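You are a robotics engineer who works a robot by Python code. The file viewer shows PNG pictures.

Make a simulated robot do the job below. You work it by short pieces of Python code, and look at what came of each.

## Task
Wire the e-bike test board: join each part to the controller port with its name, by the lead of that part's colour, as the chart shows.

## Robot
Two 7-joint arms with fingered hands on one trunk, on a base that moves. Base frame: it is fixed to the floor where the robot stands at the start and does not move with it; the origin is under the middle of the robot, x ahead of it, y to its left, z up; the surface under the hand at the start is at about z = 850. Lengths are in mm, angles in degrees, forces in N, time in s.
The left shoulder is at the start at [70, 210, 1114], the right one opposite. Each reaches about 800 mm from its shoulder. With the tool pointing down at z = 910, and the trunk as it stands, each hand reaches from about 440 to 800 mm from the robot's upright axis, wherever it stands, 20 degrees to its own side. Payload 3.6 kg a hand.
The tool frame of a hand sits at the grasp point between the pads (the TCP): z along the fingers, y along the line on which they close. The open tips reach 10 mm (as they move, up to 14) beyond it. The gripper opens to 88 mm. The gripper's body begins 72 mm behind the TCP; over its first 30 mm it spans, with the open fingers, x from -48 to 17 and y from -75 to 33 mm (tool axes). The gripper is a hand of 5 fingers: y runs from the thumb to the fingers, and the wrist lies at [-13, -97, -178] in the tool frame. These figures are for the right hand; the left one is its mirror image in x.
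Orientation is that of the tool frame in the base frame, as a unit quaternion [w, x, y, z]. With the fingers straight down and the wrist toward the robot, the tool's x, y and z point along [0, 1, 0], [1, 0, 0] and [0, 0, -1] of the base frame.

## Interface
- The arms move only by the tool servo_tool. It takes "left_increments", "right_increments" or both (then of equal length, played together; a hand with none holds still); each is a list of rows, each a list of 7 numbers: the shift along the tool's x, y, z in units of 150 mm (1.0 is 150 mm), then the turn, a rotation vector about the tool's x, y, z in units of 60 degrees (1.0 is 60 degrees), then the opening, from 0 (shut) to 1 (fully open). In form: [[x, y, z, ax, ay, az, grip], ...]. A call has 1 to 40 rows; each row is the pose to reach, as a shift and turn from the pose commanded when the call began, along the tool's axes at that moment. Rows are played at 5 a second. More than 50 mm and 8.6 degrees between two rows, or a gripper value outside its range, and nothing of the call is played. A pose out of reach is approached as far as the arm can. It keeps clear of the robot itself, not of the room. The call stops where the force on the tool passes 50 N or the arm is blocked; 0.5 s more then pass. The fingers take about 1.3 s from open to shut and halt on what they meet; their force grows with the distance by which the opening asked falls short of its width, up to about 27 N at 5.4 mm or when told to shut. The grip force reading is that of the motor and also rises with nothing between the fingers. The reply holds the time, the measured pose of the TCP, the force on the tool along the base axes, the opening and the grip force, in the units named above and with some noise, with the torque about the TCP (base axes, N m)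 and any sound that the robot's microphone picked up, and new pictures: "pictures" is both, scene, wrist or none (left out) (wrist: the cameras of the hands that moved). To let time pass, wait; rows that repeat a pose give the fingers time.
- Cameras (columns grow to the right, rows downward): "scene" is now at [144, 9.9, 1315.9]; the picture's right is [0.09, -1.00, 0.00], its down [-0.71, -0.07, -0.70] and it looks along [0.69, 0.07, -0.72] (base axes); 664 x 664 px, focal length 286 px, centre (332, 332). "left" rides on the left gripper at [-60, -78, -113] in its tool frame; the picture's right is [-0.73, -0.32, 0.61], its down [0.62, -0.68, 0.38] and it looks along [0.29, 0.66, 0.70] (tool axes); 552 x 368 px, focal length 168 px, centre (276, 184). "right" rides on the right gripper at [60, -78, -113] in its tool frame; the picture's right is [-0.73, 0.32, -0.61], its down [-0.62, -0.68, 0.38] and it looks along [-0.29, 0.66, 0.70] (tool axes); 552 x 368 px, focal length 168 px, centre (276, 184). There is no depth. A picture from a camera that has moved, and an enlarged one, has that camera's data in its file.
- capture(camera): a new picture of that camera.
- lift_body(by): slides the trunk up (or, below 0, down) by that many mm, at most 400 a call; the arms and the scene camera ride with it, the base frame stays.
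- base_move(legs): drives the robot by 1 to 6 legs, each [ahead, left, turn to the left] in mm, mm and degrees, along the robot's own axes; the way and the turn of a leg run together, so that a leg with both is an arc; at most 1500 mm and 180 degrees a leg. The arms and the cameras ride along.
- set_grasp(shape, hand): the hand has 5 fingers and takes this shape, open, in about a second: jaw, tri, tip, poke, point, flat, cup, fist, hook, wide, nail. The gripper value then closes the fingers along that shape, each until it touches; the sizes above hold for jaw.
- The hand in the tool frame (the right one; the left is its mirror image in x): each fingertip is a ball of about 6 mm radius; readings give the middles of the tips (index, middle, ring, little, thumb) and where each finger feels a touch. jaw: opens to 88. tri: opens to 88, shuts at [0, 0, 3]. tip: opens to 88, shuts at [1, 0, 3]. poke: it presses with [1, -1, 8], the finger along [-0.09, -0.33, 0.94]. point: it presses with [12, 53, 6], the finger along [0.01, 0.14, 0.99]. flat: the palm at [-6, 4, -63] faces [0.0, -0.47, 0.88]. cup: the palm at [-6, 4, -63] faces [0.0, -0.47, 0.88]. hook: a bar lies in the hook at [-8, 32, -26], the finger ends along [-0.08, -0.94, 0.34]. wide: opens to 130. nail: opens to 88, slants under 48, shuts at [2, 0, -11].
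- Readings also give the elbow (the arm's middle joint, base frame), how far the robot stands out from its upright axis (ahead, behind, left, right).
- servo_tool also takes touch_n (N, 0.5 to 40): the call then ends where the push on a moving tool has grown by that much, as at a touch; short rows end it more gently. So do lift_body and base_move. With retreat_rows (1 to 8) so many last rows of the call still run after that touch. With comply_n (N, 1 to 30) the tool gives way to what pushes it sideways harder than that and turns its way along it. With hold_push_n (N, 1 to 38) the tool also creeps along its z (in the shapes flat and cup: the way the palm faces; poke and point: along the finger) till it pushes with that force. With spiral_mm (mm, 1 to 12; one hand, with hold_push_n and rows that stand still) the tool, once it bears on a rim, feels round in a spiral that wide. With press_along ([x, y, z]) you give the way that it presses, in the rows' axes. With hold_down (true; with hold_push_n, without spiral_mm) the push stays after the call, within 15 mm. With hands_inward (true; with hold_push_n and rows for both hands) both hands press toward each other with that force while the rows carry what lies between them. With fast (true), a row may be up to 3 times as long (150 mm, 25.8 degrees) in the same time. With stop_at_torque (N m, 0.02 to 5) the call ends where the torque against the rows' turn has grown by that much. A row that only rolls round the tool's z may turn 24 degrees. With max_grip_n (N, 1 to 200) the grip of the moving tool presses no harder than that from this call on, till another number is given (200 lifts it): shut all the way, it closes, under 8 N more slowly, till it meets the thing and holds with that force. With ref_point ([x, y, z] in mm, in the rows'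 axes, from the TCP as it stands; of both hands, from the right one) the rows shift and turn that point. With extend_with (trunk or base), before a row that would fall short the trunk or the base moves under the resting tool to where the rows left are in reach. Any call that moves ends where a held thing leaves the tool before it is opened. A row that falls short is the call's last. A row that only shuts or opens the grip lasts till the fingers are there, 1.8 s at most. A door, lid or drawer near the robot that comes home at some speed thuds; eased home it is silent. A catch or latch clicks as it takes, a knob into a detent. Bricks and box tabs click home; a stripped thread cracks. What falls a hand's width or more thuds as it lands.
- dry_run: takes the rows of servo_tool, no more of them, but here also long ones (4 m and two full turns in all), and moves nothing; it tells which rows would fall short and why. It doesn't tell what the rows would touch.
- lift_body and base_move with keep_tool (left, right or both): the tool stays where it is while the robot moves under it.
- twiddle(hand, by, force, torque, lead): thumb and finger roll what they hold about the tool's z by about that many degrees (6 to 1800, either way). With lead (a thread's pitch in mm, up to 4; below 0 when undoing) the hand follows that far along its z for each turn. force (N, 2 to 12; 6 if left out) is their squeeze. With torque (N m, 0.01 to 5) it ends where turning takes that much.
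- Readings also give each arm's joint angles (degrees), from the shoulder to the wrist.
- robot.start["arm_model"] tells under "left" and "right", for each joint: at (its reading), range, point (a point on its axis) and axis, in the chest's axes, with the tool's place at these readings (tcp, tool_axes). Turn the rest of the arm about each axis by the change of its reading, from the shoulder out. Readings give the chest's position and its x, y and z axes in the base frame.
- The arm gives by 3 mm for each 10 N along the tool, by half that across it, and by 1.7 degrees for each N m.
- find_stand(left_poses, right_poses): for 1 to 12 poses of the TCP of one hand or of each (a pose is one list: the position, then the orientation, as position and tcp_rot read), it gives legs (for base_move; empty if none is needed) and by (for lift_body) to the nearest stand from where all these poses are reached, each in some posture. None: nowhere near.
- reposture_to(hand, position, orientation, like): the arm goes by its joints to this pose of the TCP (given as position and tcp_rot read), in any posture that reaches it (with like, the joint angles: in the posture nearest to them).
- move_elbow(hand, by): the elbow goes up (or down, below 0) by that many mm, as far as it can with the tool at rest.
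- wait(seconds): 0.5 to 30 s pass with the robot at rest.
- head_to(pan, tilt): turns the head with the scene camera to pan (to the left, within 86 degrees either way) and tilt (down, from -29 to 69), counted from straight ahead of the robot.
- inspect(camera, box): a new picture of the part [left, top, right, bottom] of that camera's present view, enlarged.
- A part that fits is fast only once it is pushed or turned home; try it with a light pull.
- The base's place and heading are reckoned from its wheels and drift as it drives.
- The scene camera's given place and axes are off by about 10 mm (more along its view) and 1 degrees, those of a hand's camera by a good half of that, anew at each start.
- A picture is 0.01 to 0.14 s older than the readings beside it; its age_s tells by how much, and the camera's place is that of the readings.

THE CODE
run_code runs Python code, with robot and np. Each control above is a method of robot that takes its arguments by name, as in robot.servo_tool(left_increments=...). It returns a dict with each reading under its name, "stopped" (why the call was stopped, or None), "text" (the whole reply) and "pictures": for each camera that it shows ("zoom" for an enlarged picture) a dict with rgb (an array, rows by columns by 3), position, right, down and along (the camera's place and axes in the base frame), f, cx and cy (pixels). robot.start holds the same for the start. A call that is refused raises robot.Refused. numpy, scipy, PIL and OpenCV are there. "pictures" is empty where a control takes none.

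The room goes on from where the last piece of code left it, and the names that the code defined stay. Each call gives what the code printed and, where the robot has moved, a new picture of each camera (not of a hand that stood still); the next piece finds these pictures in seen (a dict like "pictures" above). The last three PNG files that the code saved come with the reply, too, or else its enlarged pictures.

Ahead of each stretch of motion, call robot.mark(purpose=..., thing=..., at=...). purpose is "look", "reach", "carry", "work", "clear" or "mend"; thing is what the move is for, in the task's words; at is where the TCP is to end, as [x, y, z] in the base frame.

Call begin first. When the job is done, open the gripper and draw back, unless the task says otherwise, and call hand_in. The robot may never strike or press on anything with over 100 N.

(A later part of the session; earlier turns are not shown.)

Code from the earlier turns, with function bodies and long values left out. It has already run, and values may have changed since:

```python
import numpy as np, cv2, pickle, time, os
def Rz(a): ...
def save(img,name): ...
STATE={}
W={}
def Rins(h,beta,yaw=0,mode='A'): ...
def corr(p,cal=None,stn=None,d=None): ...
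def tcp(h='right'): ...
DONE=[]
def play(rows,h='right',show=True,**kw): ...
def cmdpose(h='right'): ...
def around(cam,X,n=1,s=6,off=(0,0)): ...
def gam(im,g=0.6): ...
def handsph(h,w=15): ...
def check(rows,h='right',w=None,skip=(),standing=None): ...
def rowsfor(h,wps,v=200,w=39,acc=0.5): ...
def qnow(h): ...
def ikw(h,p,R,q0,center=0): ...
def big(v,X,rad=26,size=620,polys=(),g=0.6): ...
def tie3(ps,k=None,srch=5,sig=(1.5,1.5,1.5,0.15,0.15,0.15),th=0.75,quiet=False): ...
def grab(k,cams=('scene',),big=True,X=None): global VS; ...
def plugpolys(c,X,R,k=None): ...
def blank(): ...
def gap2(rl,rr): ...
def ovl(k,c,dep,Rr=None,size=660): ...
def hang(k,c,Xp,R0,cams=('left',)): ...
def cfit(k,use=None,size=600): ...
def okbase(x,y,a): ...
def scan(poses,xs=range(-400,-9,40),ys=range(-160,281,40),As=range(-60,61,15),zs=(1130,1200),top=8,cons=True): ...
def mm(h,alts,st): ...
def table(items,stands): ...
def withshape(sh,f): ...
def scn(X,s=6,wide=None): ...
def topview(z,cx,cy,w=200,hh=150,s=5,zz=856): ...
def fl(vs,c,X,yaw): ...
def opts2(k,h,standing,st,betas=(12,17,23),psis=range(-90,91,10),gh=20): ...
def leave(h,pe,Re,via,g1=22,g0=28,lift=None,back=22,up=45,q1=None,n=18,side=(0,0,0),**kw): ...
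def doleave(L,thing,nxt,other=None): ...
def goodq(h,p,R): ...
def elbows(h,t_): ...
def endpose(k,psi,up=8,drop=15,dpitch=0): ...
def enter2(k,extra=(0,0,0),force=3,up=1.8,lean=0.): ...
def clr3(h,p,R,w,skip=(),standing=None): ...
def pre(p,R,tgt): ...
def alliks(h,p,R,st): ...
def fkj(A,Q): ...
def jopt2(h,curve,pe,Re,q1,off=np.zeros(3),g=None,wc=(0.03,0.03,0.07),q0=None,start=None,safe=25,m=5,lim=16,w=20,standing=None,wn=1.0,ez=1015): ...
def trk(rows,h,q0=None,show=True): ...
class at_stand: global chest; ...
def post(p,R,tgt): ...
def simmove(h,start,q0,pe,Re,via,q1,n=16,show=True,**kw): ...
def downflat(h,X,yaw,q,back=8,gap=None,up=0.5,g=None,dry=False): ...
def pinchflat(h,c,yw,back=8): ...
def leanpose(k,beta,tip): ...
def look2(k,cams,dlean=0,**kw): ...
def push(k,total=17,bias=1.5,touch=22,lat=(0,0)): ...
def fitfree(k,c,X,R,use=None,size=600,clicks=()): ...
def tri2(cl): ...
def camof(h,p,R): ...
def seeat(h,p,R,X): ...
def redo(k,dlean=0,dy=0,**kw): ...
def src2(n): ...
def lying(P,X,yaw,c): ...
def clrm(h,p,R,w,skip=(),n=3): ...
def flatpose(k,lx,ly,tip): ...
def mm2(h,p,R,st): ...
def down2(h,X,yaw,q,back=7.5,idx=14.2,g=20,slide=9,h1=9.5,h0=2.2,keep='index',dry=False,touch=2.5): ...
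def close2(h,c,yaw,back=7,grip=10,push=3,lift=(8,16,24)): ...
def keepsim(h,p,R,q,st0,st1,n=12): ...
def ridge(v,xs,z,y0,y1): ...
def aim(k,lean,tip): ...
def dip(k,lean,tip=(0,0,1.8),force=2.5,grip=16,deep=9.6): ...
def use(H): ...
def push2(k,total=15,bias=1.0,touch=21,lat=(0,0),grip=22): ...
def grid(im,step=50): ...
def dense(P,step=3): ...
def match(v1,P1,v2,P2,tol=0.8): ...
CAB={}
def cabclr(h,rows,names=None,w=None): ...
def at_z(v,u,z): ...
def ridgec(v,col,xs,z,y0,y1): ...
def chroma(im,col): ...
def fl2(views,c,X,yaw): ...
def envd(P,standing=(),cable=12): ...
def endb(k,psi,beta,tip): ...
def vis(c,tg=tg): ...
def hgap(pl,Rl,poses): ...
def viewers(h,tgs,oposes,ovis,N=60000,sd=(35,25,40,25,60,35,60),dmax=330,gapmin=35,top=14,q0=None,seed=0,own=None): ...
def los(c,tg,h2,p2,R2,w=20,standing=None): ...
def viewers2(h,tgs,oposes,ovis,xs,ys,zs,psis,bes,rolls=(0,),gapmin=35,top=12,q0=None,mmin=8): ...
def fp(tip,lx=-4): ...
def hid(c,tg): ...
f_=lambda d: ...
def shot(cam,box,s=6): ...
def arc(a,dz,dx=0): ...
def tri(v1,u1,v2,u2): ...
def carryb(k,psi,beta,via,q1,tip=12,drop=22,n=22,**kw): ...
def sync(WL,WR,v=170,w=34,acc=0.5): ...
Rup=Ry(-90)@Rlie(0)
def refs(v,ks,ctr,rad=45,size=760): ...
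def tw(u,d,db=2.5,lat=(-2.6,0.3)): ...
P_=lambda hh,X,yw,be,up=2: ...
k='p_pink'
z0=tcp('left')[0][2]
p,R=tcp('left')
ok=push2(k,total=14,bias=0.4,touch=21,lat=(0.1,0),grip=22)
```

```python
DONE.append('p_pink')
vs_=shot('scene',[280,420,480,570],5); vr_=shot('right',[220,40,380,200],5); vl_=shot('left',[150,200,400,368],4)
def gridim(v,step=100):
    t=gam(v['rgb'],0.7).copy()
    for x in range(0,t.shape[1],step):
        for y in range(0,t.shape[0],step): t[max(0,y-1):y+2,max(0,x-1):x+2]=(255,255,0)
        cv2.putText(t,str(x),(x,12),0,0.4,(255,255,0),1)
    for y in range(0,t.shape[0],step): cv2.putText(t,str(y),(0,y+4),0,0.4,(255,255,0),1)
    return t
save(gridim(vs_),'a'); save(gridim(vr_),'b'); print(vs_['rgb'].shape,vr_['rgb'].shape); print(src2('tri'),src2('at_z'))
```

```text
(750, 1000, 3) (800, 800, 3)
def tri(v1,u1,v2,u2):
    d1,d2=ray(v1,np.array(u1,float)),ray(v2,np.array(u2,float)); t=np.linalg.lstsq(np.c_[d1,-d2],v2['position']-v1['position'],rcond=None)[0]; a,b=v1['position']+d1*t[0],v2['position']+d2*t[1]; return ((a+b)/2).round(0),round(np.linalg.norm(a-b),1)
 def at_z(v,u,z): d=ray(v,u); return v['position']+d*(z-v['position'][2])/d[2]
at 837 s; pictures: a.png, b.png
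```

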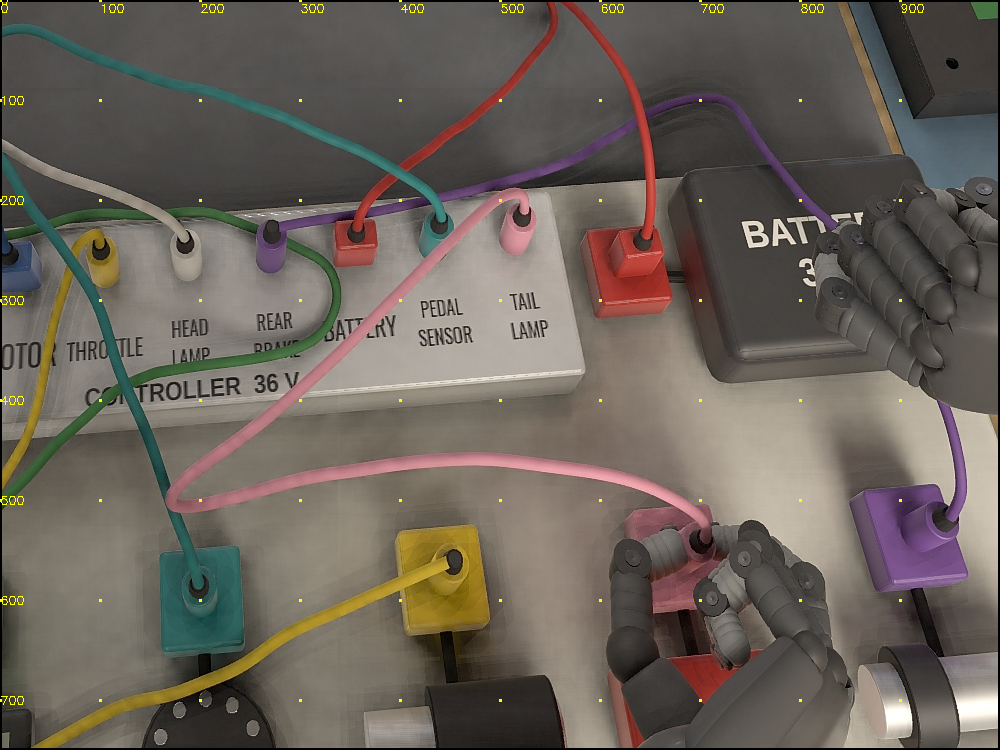

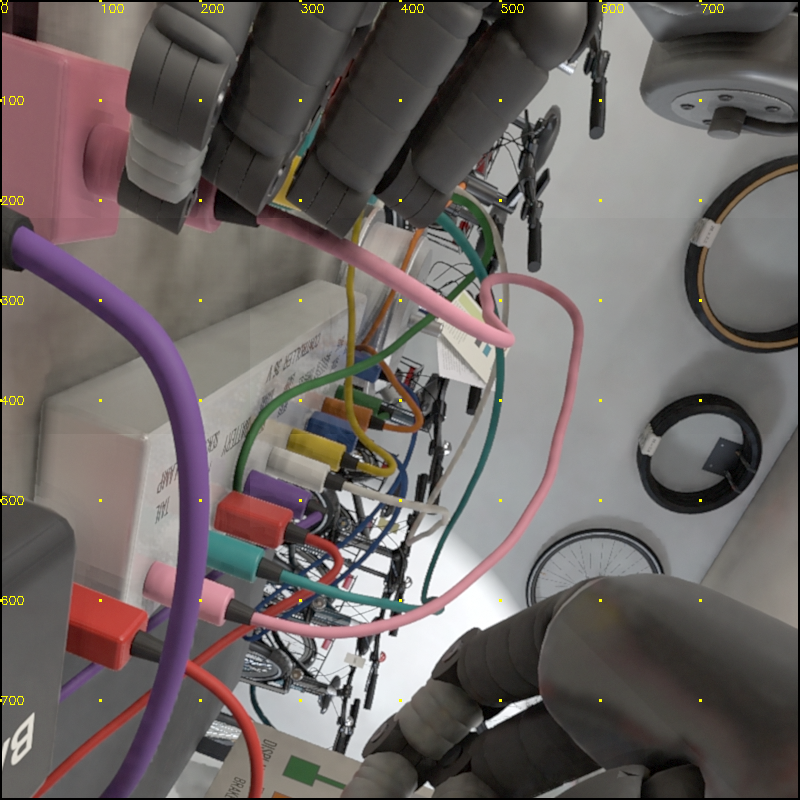

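```python
CAB['pink']=np.array([[198,-108.6,920],[203,-100,945],[215,-70,968],[220,-25,977],[218,25,975],[208,70,972],[210,92,978],[228,82,995],[250,45,1008],[280,5,1003],[305,-30,985],[318,-55,958],[315,-63,932]],float)
peL=np.array([255,175,1095.]); ReL=Rz(-15)@Rins('left',30,0); qL=ikw('left',peL,ReL,np.array([10,50,-90,120,-70,-35,15.]),center=8); print(qL[0].round(),qL[1],qL[2])
L=leave('left',peL,ReL,[[172,-105,1030],[190,-10,1085],[230,110,1095]],g1=88,g0=21,q1=qL[0],back=20,up=45,n=20,wc=(0.05,0.03,0.06))
cabclr('left',L['rows'])
peR=np.array([290,-215,1090.]); ReR=Rz(15)@Rins('right',30,0); qR=ikw('right',peR,ReR,qnow('right'),center=8); print(qR[0].round(),qR[1],qR[2])
rr=rowsfor('right',[(peR,ReR,88)],v=90); check(rr,'right'); trk(rr,'right'); cabclr('right',rr); gap2(L['rows'],rr)
for h,pe_,Re_ in (('left',peL,ReL),('right',peR,ReR)):
    print(h,[(kk,seeat(h,pe_,Re_,W[kk])[1].astype(int).tolist()) for kk in DONE])
blank()
```

```text
[  43.   81. -106.  143.  -93.  -18.   61.] 52.29873073186287 1.0
   [ 175.  -98. 1002.] z [ 1.  -0.1 -0.2] [9, 8, -106, 105, -78, -65, 10]
   [ 181.  -63. 1045.] z [ 1.  -0.1 -0.1] [13, 15, -109, 115, -85, -64, 11]
   [ 194.  -19. 1069.] z [ 1.  -0.2  0. ] [19, 24, -112, 121, -93, -63, 17]
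   [ 205.   38. 1083.] z [ 1.  -0.2  0.1] [25, 35, -116, 126, -104, -65, 26]
   [ 223.   77. 1086.] z [ 1.  -0.2  0.2] [30, 45, -118, 129, -106, -63, 31]
   [ 266.  102. 1066.] z [ 1.  -0.3 -0.1] [40, 55, -116, 138, -82, -48, 24]
rows 16 clear [(4.1, 'p_pink', 13, 0), (69.8, 'p_green', 69, 9), (84.2, 'board', 69, 4)] | dry: left hand would fall short: row 14, 15, 16 (row 14: joint 4 at its end (1 is at the shoulder); short by 29.0 mm and 9.0 degrees; the last pose is in reach with the trunk moved by -400.0 mm; with extend_with the robot looks for a place from which the rows are in reach) 
track: max err 52.3 min margin 1 end q [  64.   79. -128.  143.  -91.  -22.   60.] max step 19.0
[19, 19, 18, 19, 21, 22, 23, 20, 16, 13, 9, 5, 1, 1, 1, 1]
cables [(9.2, 'pink', 'row', 0, 'sph', 30, [198.0, -109.0, 920.0]), (47.9, 'purple', 'row', 0, 'sph', 8, [198.0, -204.0, 920.0]), (56.7, 'yellow', 'row', 0, 'sph', 17, [197.0, -9.0, 919.0]), (60.4, 'green', 'row', 10, 'sph', 69, [207.0, 170.0, 947.0]), (70.8, 'teal', 'row', 11, 'sph', 13, [298.0, 127.0, 989.0]), (80.9, 'white', 'row', 11, 'sph', 69, [221.0, 271.0, 956.0]), (106.1, 'red', 'row', 0, 'sph', 0, [306.0, -115.0, 921.0]), (109.5, 'blue', 'row', 11, 'sph', 13, [328.0, 163.0, 956.0])]
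[   4.  114.  -66.  135. -136.  -36.  118.] 2.374686901708364e-06 9.420180573684547
rows 9 clear [(78.5, 'p_red', 4, 0)] | dry: every row is in reach 
rows 9 err 0.0 margins [21, 20, 18, 16, 14, 12, 10, 10, 9] end [14, 113, -72, 135, -142, -33, 123] min elbow z 1323 max step 3
cables [(40.0, 'purple', 'row', 0, 'sph', 0, [270.0, -192.0, 944.0]), (71.6, 'red', 'row', 0, 'sph', 4, [321.0, -114.0, 948.0]), (82.0, 'pink', 'row', 0, 'sph', 8, [203.0, -99.0, 946.0]), (144.8, 'teal', 'row', 0, 'sph', 4, [315.0, -27.0, 932.0]), (166.1, 'yellow', 'row', 0, 'sph', 8, [197.0, -9.0, 919.0]), (195.7, 'green', 'row', 0, 'sph', 6, [295.0, 19.0, 898.0]), (244.4, 'white', 'row', 0, 'sph', 8, [316.0, 83.0, 938.0]), (313.2, 'blue', 'row', 0, 'sph', 8, [316.0, 154.0, 935.0])]
hands gap 74
left [('c_orange', [458, 196]), ('p_orange', [-1503, 156]), ('p_yellow', [352, 79]), ('c_yellow', [401, 169]), ('c_green', [503, 217]), ('p_green', [504, 72]), ('p_blue', [634, 251]), ('c_blue', [426, 180]), ('c_white', [382, 160]), ('p_white', [897, 56]), ('c_purple', [367, 152]), ('p_purple', [307, 81]), ('c_red', [354, 146]), ('p_red', [327, 127]), ('c_teal', [343, 141]), ('p_teal', [401, 77]), ('c_pink', [334, 137]), ('p_pink', [325, 80])]
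right [('c_orange', [250, 113]), ('p_orange', [272, 72]), ('p_yellow', [207, 56]), ('c_yellow', [239, 117]), ('c_green', [254, 112]), ('p_green', [251, 67]), ('p_blue', [257, 106]), ('c_blue', [245, 115]), ('c_white', [233, 119]), ('p_white', [263, 70]), ('c_purple', [226, 121]), ('p_purple', [53, 20]), ('c_red', [217, 124]), ('p_red', [166, 131]), ('c_teal', [207, 128]), ('p_teal', [234, 63]), ('c_pink', [195, 132]), ('p_pink', [159, 45])]
at 837 s; pictures: scene, a.png
```

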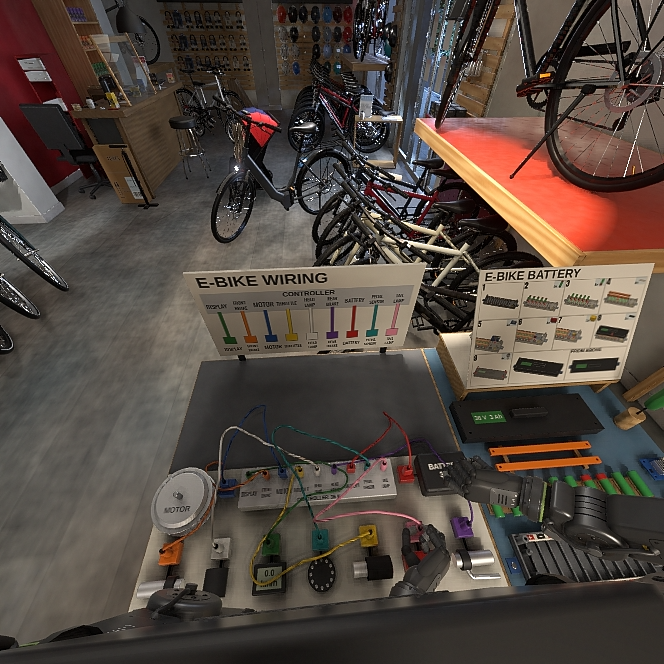

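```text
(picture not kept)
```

```python
print([ (kk,v) for kk,v in STATE.items() if 'trunk' in kk or 'stands' in kk])
peL=np.array([195,-70,1045.]); ReL=Rz(-5)@Rins('left',20,0); qL=ikw('left',peL,ReL,qnow('left'),center=8); print(qL[0].round(),qL[1],qL[2])
L=leave('left',peL,ReL,[[172,-108,1000]],g1=70,g0=21,q1=qL[0],back=20,up=45,n=10,wc=(0.06,0.06,0.06))
cabclr('left',L['rows'])
peR=np.array([300,-205,1045.]); ReR=Rz(14)@Rins('right',29,0)
rr=rowsfor('right',[(peR,ReR,88)],v=90); check(rr,'right'); trk(rr,'right'); cabclr('right',rr); gap2(L['rows'],rr); print(hgap(peL,ReL,[(peR,ReR)]))
A_=handsph('left',88); B_=handsph('right',88); print('open gap',(np.linalg.norm((peL+A_[:,:3]@ReL.T)[:,None]-(peR+B_[:,:3]@ReR.T)[None],axis=2)-A_[:,3:]-B_[:,3][None]).min())
for h,pe_,Re_ in (('left',peL,ReL),):
    print(h,[(kk,seeat(h,pe_,Re_,W[kk])[1].astype(int).tolist()) for kk in DONE])
blank()
```

```text
[('trunk travel left (down, up)', [-879.0, 61.0]), ('stands out', [313.0, 267.0, 268.0, 583.0])]
[ -9.  13. -85. 124. -57. -52. -31.] 6.574957970525673e-06 19.609120571739993
   [ 176. -106.  980.] z [ 0.9 -0.  -0.3] [6, 6, -102, 104, -68, -65, 1]
   [ 182.  -94. 1010.] z [ 0.9 -0.1 -0.3] [7, 8, -101, 113, -63, -65, -9]
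   [ 191.  -78. 1036.] z [ 0.9 -0.1 -0.3] [8, 12, -100, 121, -57, -65, -16]
rows 8 clear [(4.2, 'p_pink', 13, 0)] | dry: every row is in reach 
track: max err 0.0 min margin 18 end q [  3.  13. -95. 124. -55. -62. -23.] max step 9.0
[19, 19, 18, 19, 20, 20, 19, 19]
cables [(9.6, 'pink', 'row', 0, 'sph', 30, [198.0, -109.0, 920.0]), (48.1, 'purple', 'row', 0, 'sph', 8, [198.0, -204.0, 920.0]), (56.7, 'yellow', 'row', 0, 'sph', 17, [197.0, -9.0, 919.0]), (106.4, 'red', 'row', 0, 'sph', 0, [306.0, -115.0, 921.0]), (127.9, 'teal', 'row', 7, 'sph', 17, [217.0, 88.0, 962.0]), (129.5, 'green', 'row', 0, 'sph', 17, [284.0, 24.0, 898.0]), (182.4, 'white', 'row', 7, 'sph', 14, [319.0, 94.0, 959.0]), (228.2, 'blue', 'row', 7, 'sph', 17, [320.0, 157.0, 950.0])]
rows 7 clear [(77.9, 'p_red', 4, 0)] | dry: every row is in reach 
rows 7 err 0.0 margins [21, 20, 19, 17, 16, 15, 15] end [17, 102, -77, 129, -140, -29, 117] min elbow z 1323 max step 3
cables [(40.0, 'purple', 'row', 0, 'sph', 0, [270.0, -192.0, 944.0]), (70.9, 'red', 'row', 0, 'sph', 4, [321.0, -114.0, 948.0]), (81.8, 'pink', 'row', 0, 'sph', 8, [203.0, -99.0, 946.0]), (144.1, 'teal', 'row', 0, 'sph', 4, [315.0, -27.0, 932.0]), (165.8, 'yellow', 'row', 0, 'sph', 8, [197.0, -9.0, 919.0]), (195.1, 'green', 'row', 0, 'sph', 6, [295.0, 19.0, 898.0]), (243.9, 'white', 'row', 0, 'sph', 8, [316.0, 83.0, 938.0]), (312.7, 'blue', 'row', 0, 'sph', 8, [316.0, 154.0, 935.0])]
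hands gap 74
93.90991189877903
open gap 67.7064011509946
left [('c_orange', [1352, 1032]), ('p_orange', [8, -43]), ('p_yellow', [538, 170]), ('c_yellow', [700, 465]), ('c_green', [3602, 2988]), ('p_green', [-809, -372]), ('p_blue', [-1229, -1097]), ('c_blue', [895, 635]), ('c_white', [591, 370]), ('p_white', [-126, -97]), ('c_purple', [521, 310]), ('p_purple', [350, 95]), ('c_red', [473, 268]), ('p_red', [389, 180]), ('c_teal', [438, 237]), ('p_teal', [1182, 430]), ('c_pink', [411, 214]), ('p_pink', [407, 117])]
at 837 s; pictures: scene, a.png
```

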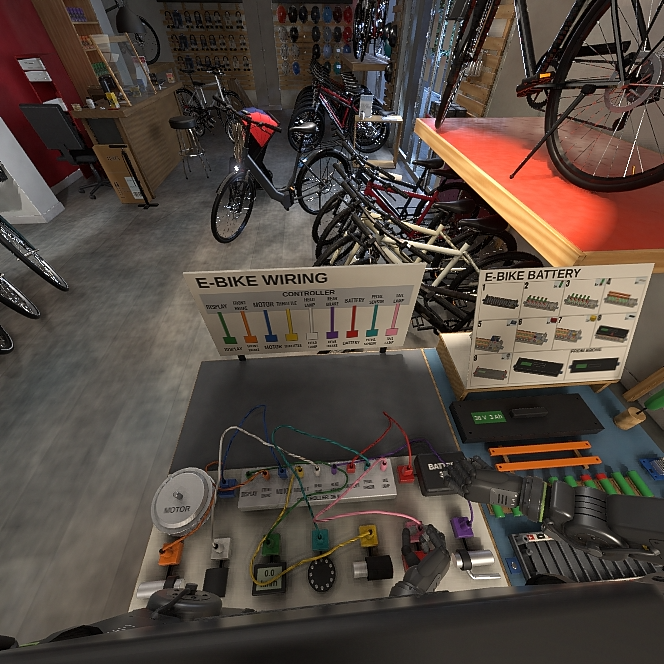

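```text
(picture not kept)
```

```python
VCHK=[shot('right',[200,40,330,200],6)]
peL=np.array([195,-68,1065.]); ReL=Rz(-5)@Rins('left',19,0); qL=ikw('left',peL,ReL,qnow('left'),center=8); print(qL[0].round(),qL[1],qL[2])
L=leave('left',peL,ReL,[[172,-108,1005]],g1=88,g0=21,q1=qL[0],back=20,up=45,n=10,wc=(0.06,0.06,0.06))
cabclr('left',L['rows'],names=('pink','purple','yellow'))
peR=np.array([302,-208,1065.]); ReR=Rz(14)@Rins('right',27,0)
rr=rowsfor('right',[(peR,ReR,88)],v=90); trk(rr,'right'); gap2(L['rows'],rr)
r=doleave(L,'pink lead plug',('clear','wired test board'),other=rr)
blank()
```

```text
[-11.  12. -84. 127. -56. -52. -35.] 7.253969473095532e-06 16.640658310854363
   [ 176. -105.  985.] z [ 1.  -0.  -0.3] [5, 6, -102, 104, -69, -65, 0]
   [ 182.  -93. 1021.] z [ 1.  -0.1 -0.3] [6, 9, -101, 114, -64, -65, -11]
   [ 192.  -76. 1054.] z [ 0.9 -0.1 -0.3] [7, 11, -99, 124, -57, -66, -20]
rows 10 clear [(3.9, 'p_pink', 13, 0), (115.2, 'p_yellow', 13, 7)] | dry: every row is in reach 
track: max err 0.0 min margin 17 end q [  1.  12. -93. 127. -55. -63. -27.] max step 7.0
[19, 19, 18, 19, 19, 20, 20, 20, 18, 17]
cables [(8.9, 'pink', 'row', 0, 'sph', 30, [198.0, -109.0, 920.0]), (47.8, 'purple', 'row', 0, 'sph', 8, [198.0, -204.0, 920.0]), (56.7, 'yellow', 'row', 0, 'sph', 17, [197.0, -9.0, 919.0])]
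rows 7 err 0.0 margins [21, 20, 18, 16, 14, 13, 13] end [17, 105, -76, 131, -139, -31, 116] min elbow z 1323 max step 3
hands gap 75
t 838.6 stop  | p [ 208.5 -109.1  902. ] F [-0.5, 0.5, 0.0] w 21.5 g 0.3 q [8, 2, -102, 85, -74, -62, 20]
t 841.3 stop  | p [ 192.7  -67.1 1065.7] F [-1.2, -0.4, -0.6] w 83.9 g 0.2 q [6, 12, -98, 128, -55, -67, -24]
t 841.3 stop  | p [ 301.1 -207.3 1066. ] F [-0.3, -0.1, 0.5] w 81.0 g 0.1 q [17, 106, -77, 132, -139, -32, 115]
at 841 s; pictures: scene, right, left, a.png
```

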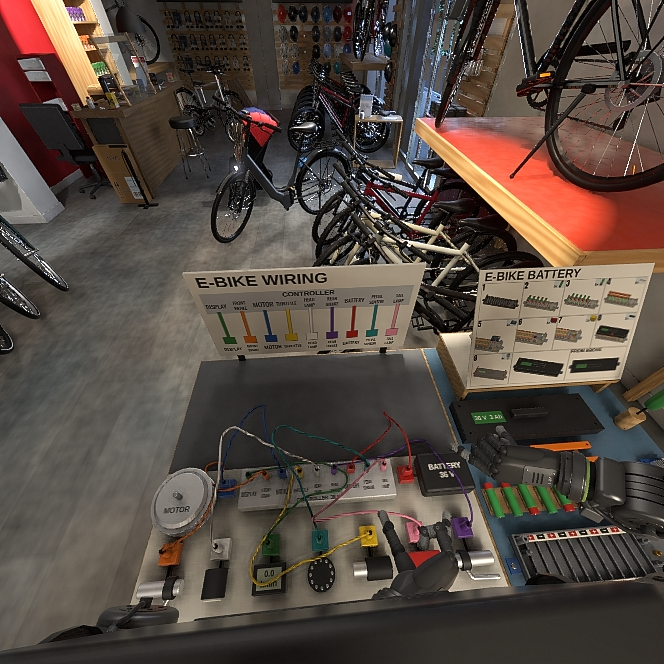

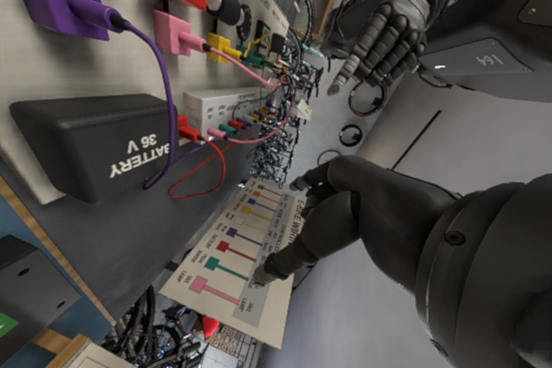

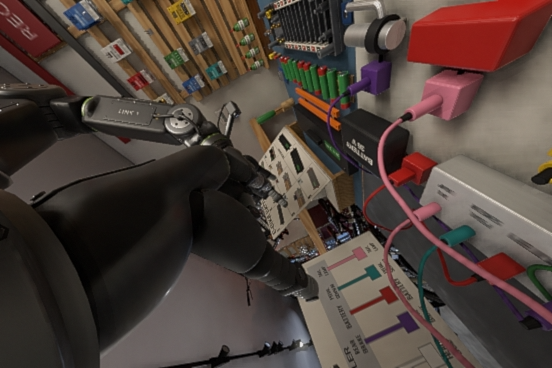

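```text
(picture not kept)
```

```python
def tile(cam,kk,wd,size=300):
    X=W[kk]+[0,0,14.2]; z=around(cam,X,1,6); 
    try: tie3([z,wd],None,sig=(1.5,1.5,1.5,.15,.15,.15) if cam!='scene' else (.6,.6,.6,.12,.12,.12)); v=corr(z)
    except Exception as e: v=z
    t=big(v,X,rad=28,size=size,polys=plugpolys(kk[2:],X,Rup)[::2]); cv2.putText(t,kk,(5,size-8),0,0.6,(255,255,255),2); return t
import io,contextlib
cols=['green','orange','blue','yellow','white','purple','red','teal','pink']
with contextlib.redirect_stdout(io.StringIO()):
    wd=around('scene',np.array([260,100,880.]),1,2.6)
    T=[tile('scene',p_+c_,wd,size=260) for p_ in('c_','p_') for c_ in cols]
save(np.vstack([np.hstack(T[i:i+6]) for i in (0,6,12)]),'a')
save(gam(shot('scene',[130,390,510,630],4)['rgb'],0.75),'b')
save(gam(shot('scene',[175,255,435,365],5)['rgb'],0.75),'c')
```

```text
at 857 s; pictures: a.png, b.png, c.png
```

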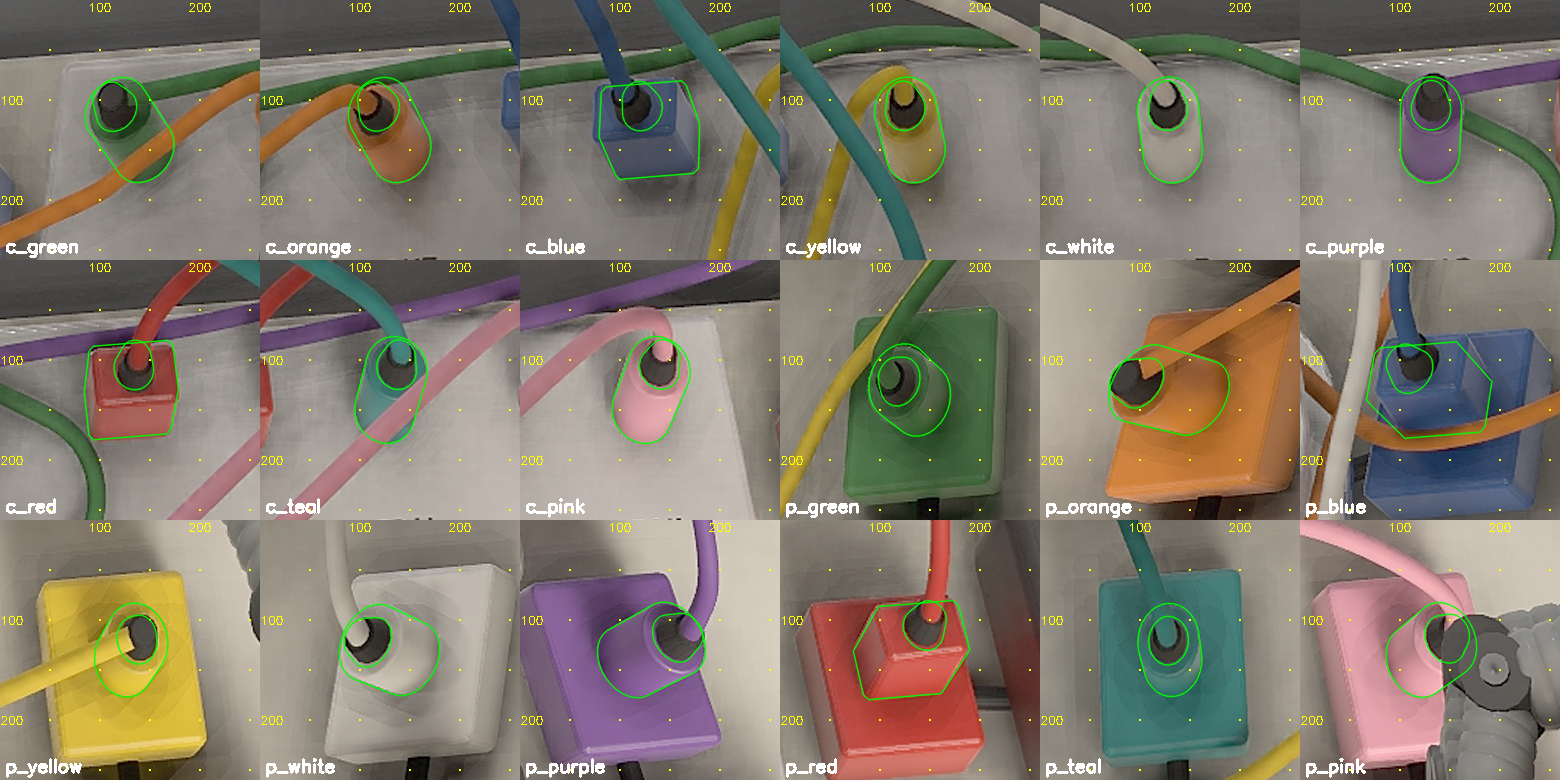

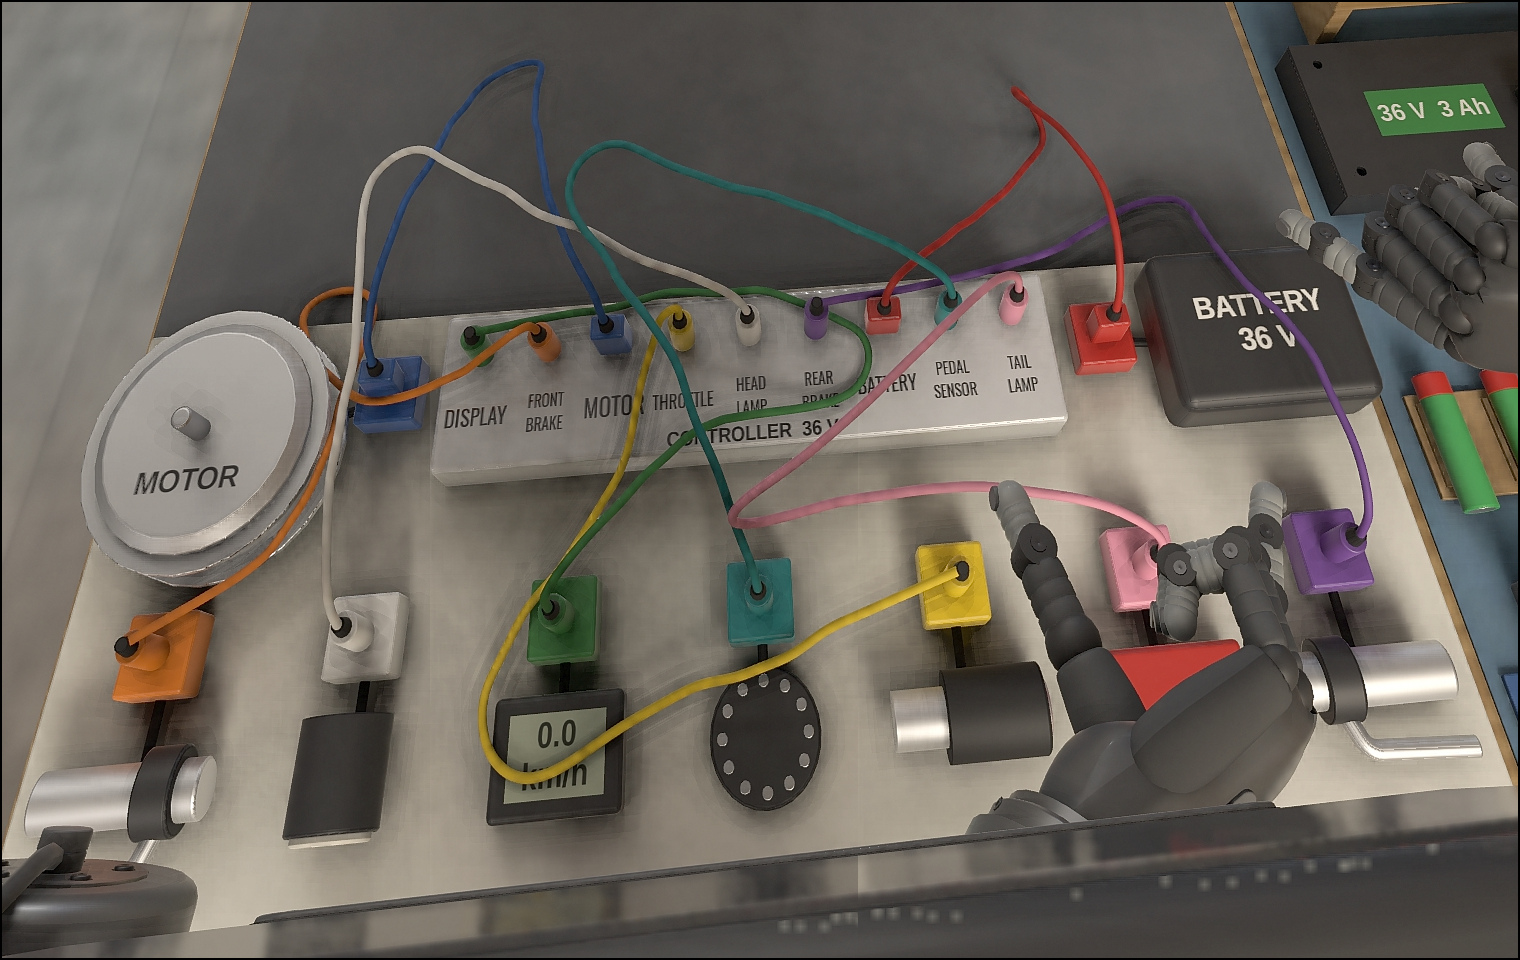

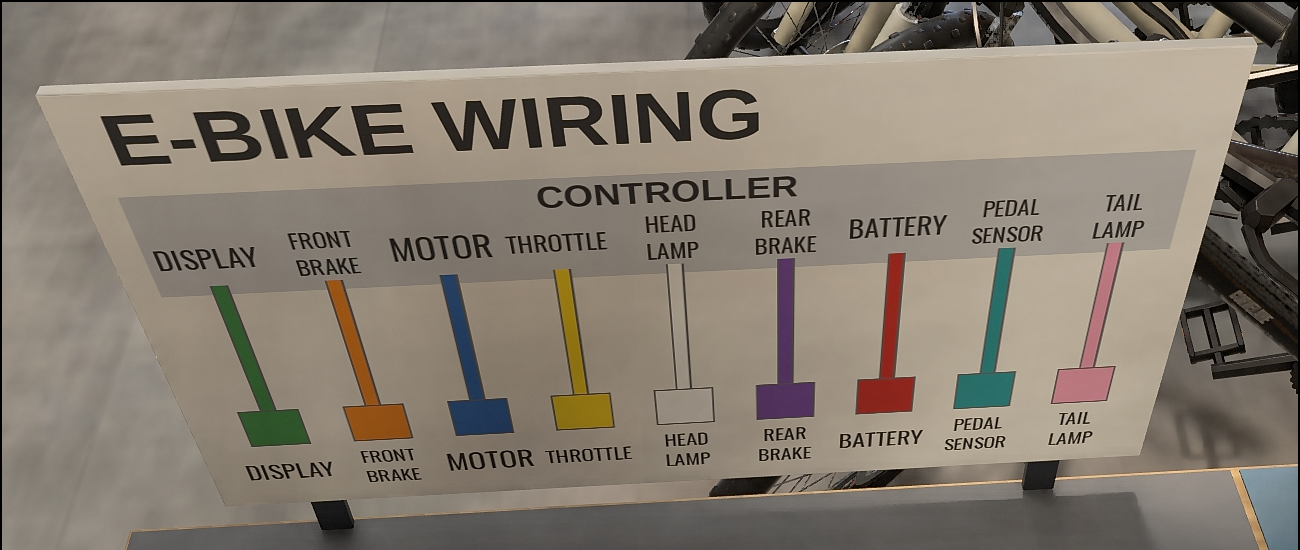

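```python
X=W['p_blue']+[0,0,6]; z=around('scene',X,1,6); tie3([z,wd],None,sig=(.6,.6,.6,.12,.12,.12)); vb=corr(z)
a=big(vb,X,rad=36,size=760,g=0.5)
X=W['p_red']+[0,0,6]; z=around('scene',X,1,6); tie3([z,wd],None,sig=(.6,.6,.6,.12,.12,.12)); vr=corr(z)
save(np.hstack([a,big(vr,X,rad=36,size=760,g=0.6)]),'a')
l1=shot('left',[380,50,500,150],6)['rgb']; l2=shot('left',[390,170,552,320],4)['rgb']
h_=600; rs=lambda im:cv2.resize(gam(im,0.7),(int(im.shape[1]*h_/im.shape[0]),h_))
save(np.hstack([rs(l1),rs(l2)]),'b')
save(gam(VCHK[0]['rgb'],0.7),'c')
```

```text
scene tie [-0.03 -0.01 -0.01 -0.01  0.02  0.  ] n 2  bad {}
scene tie [-0.03 -0.   -0.01 -0.    0.02 -0.  ] n 2  bad {}
at 861 s; pictures: a.png, b.png, c.png
```

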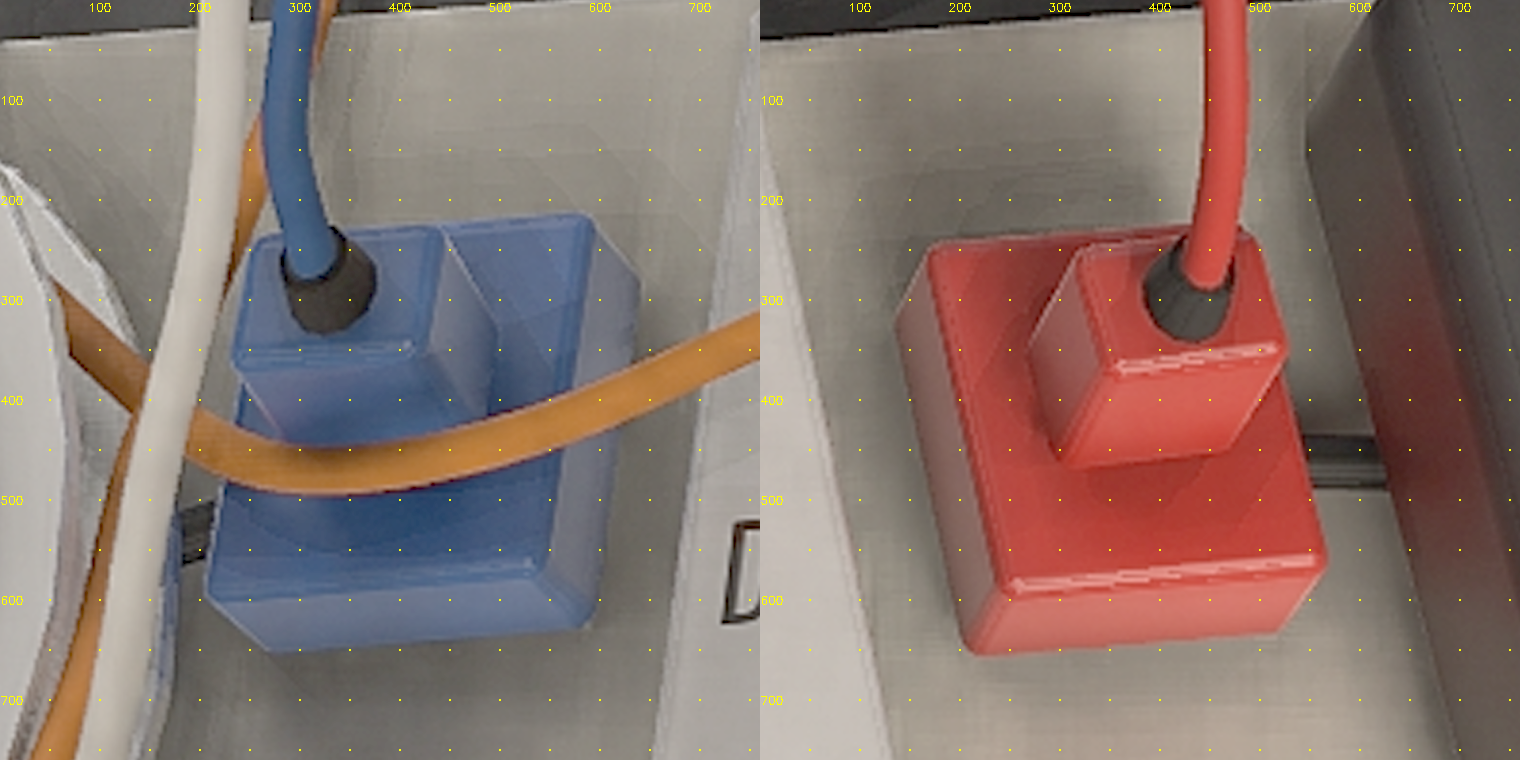

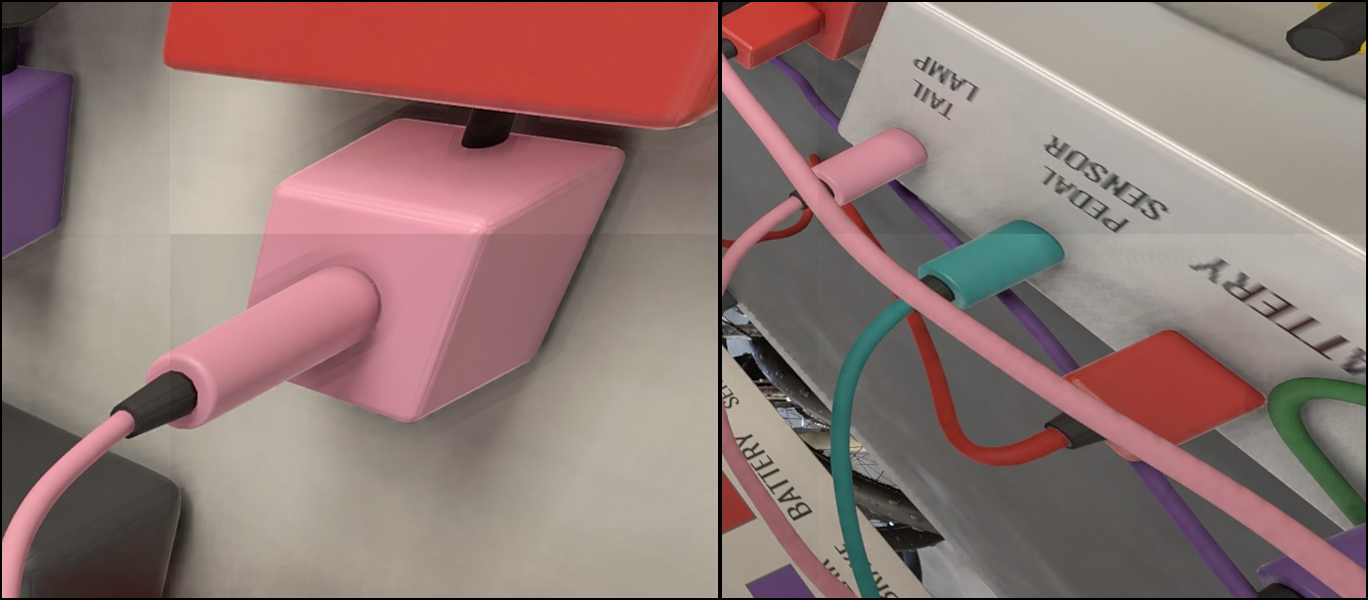

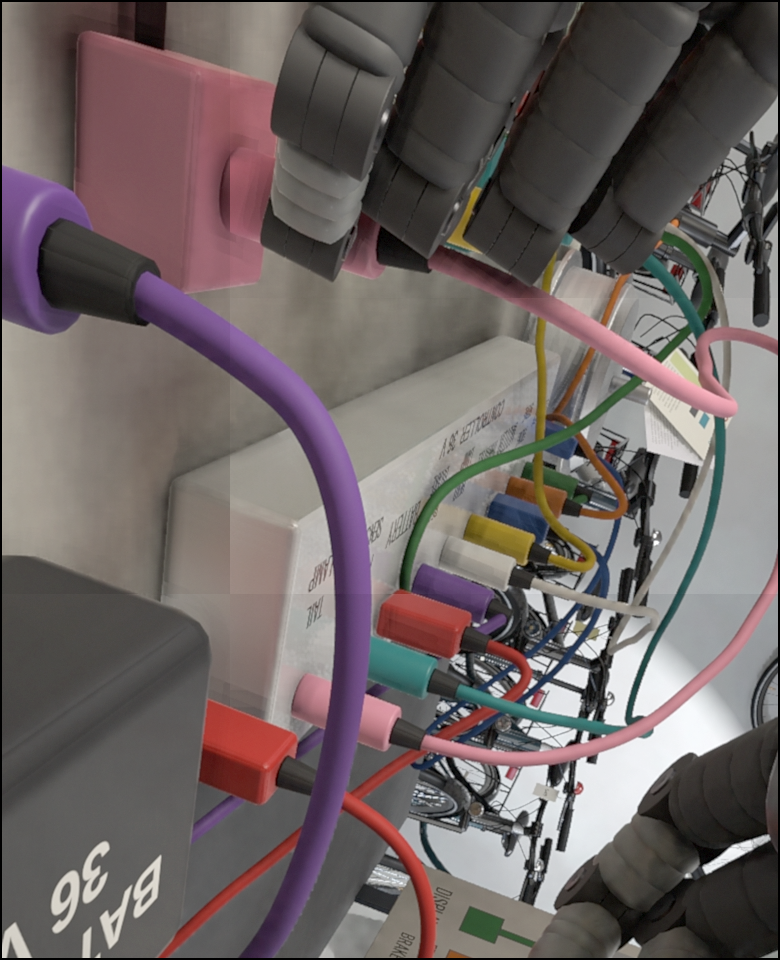

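Request:
hand_in()

```text
Handed in.
```

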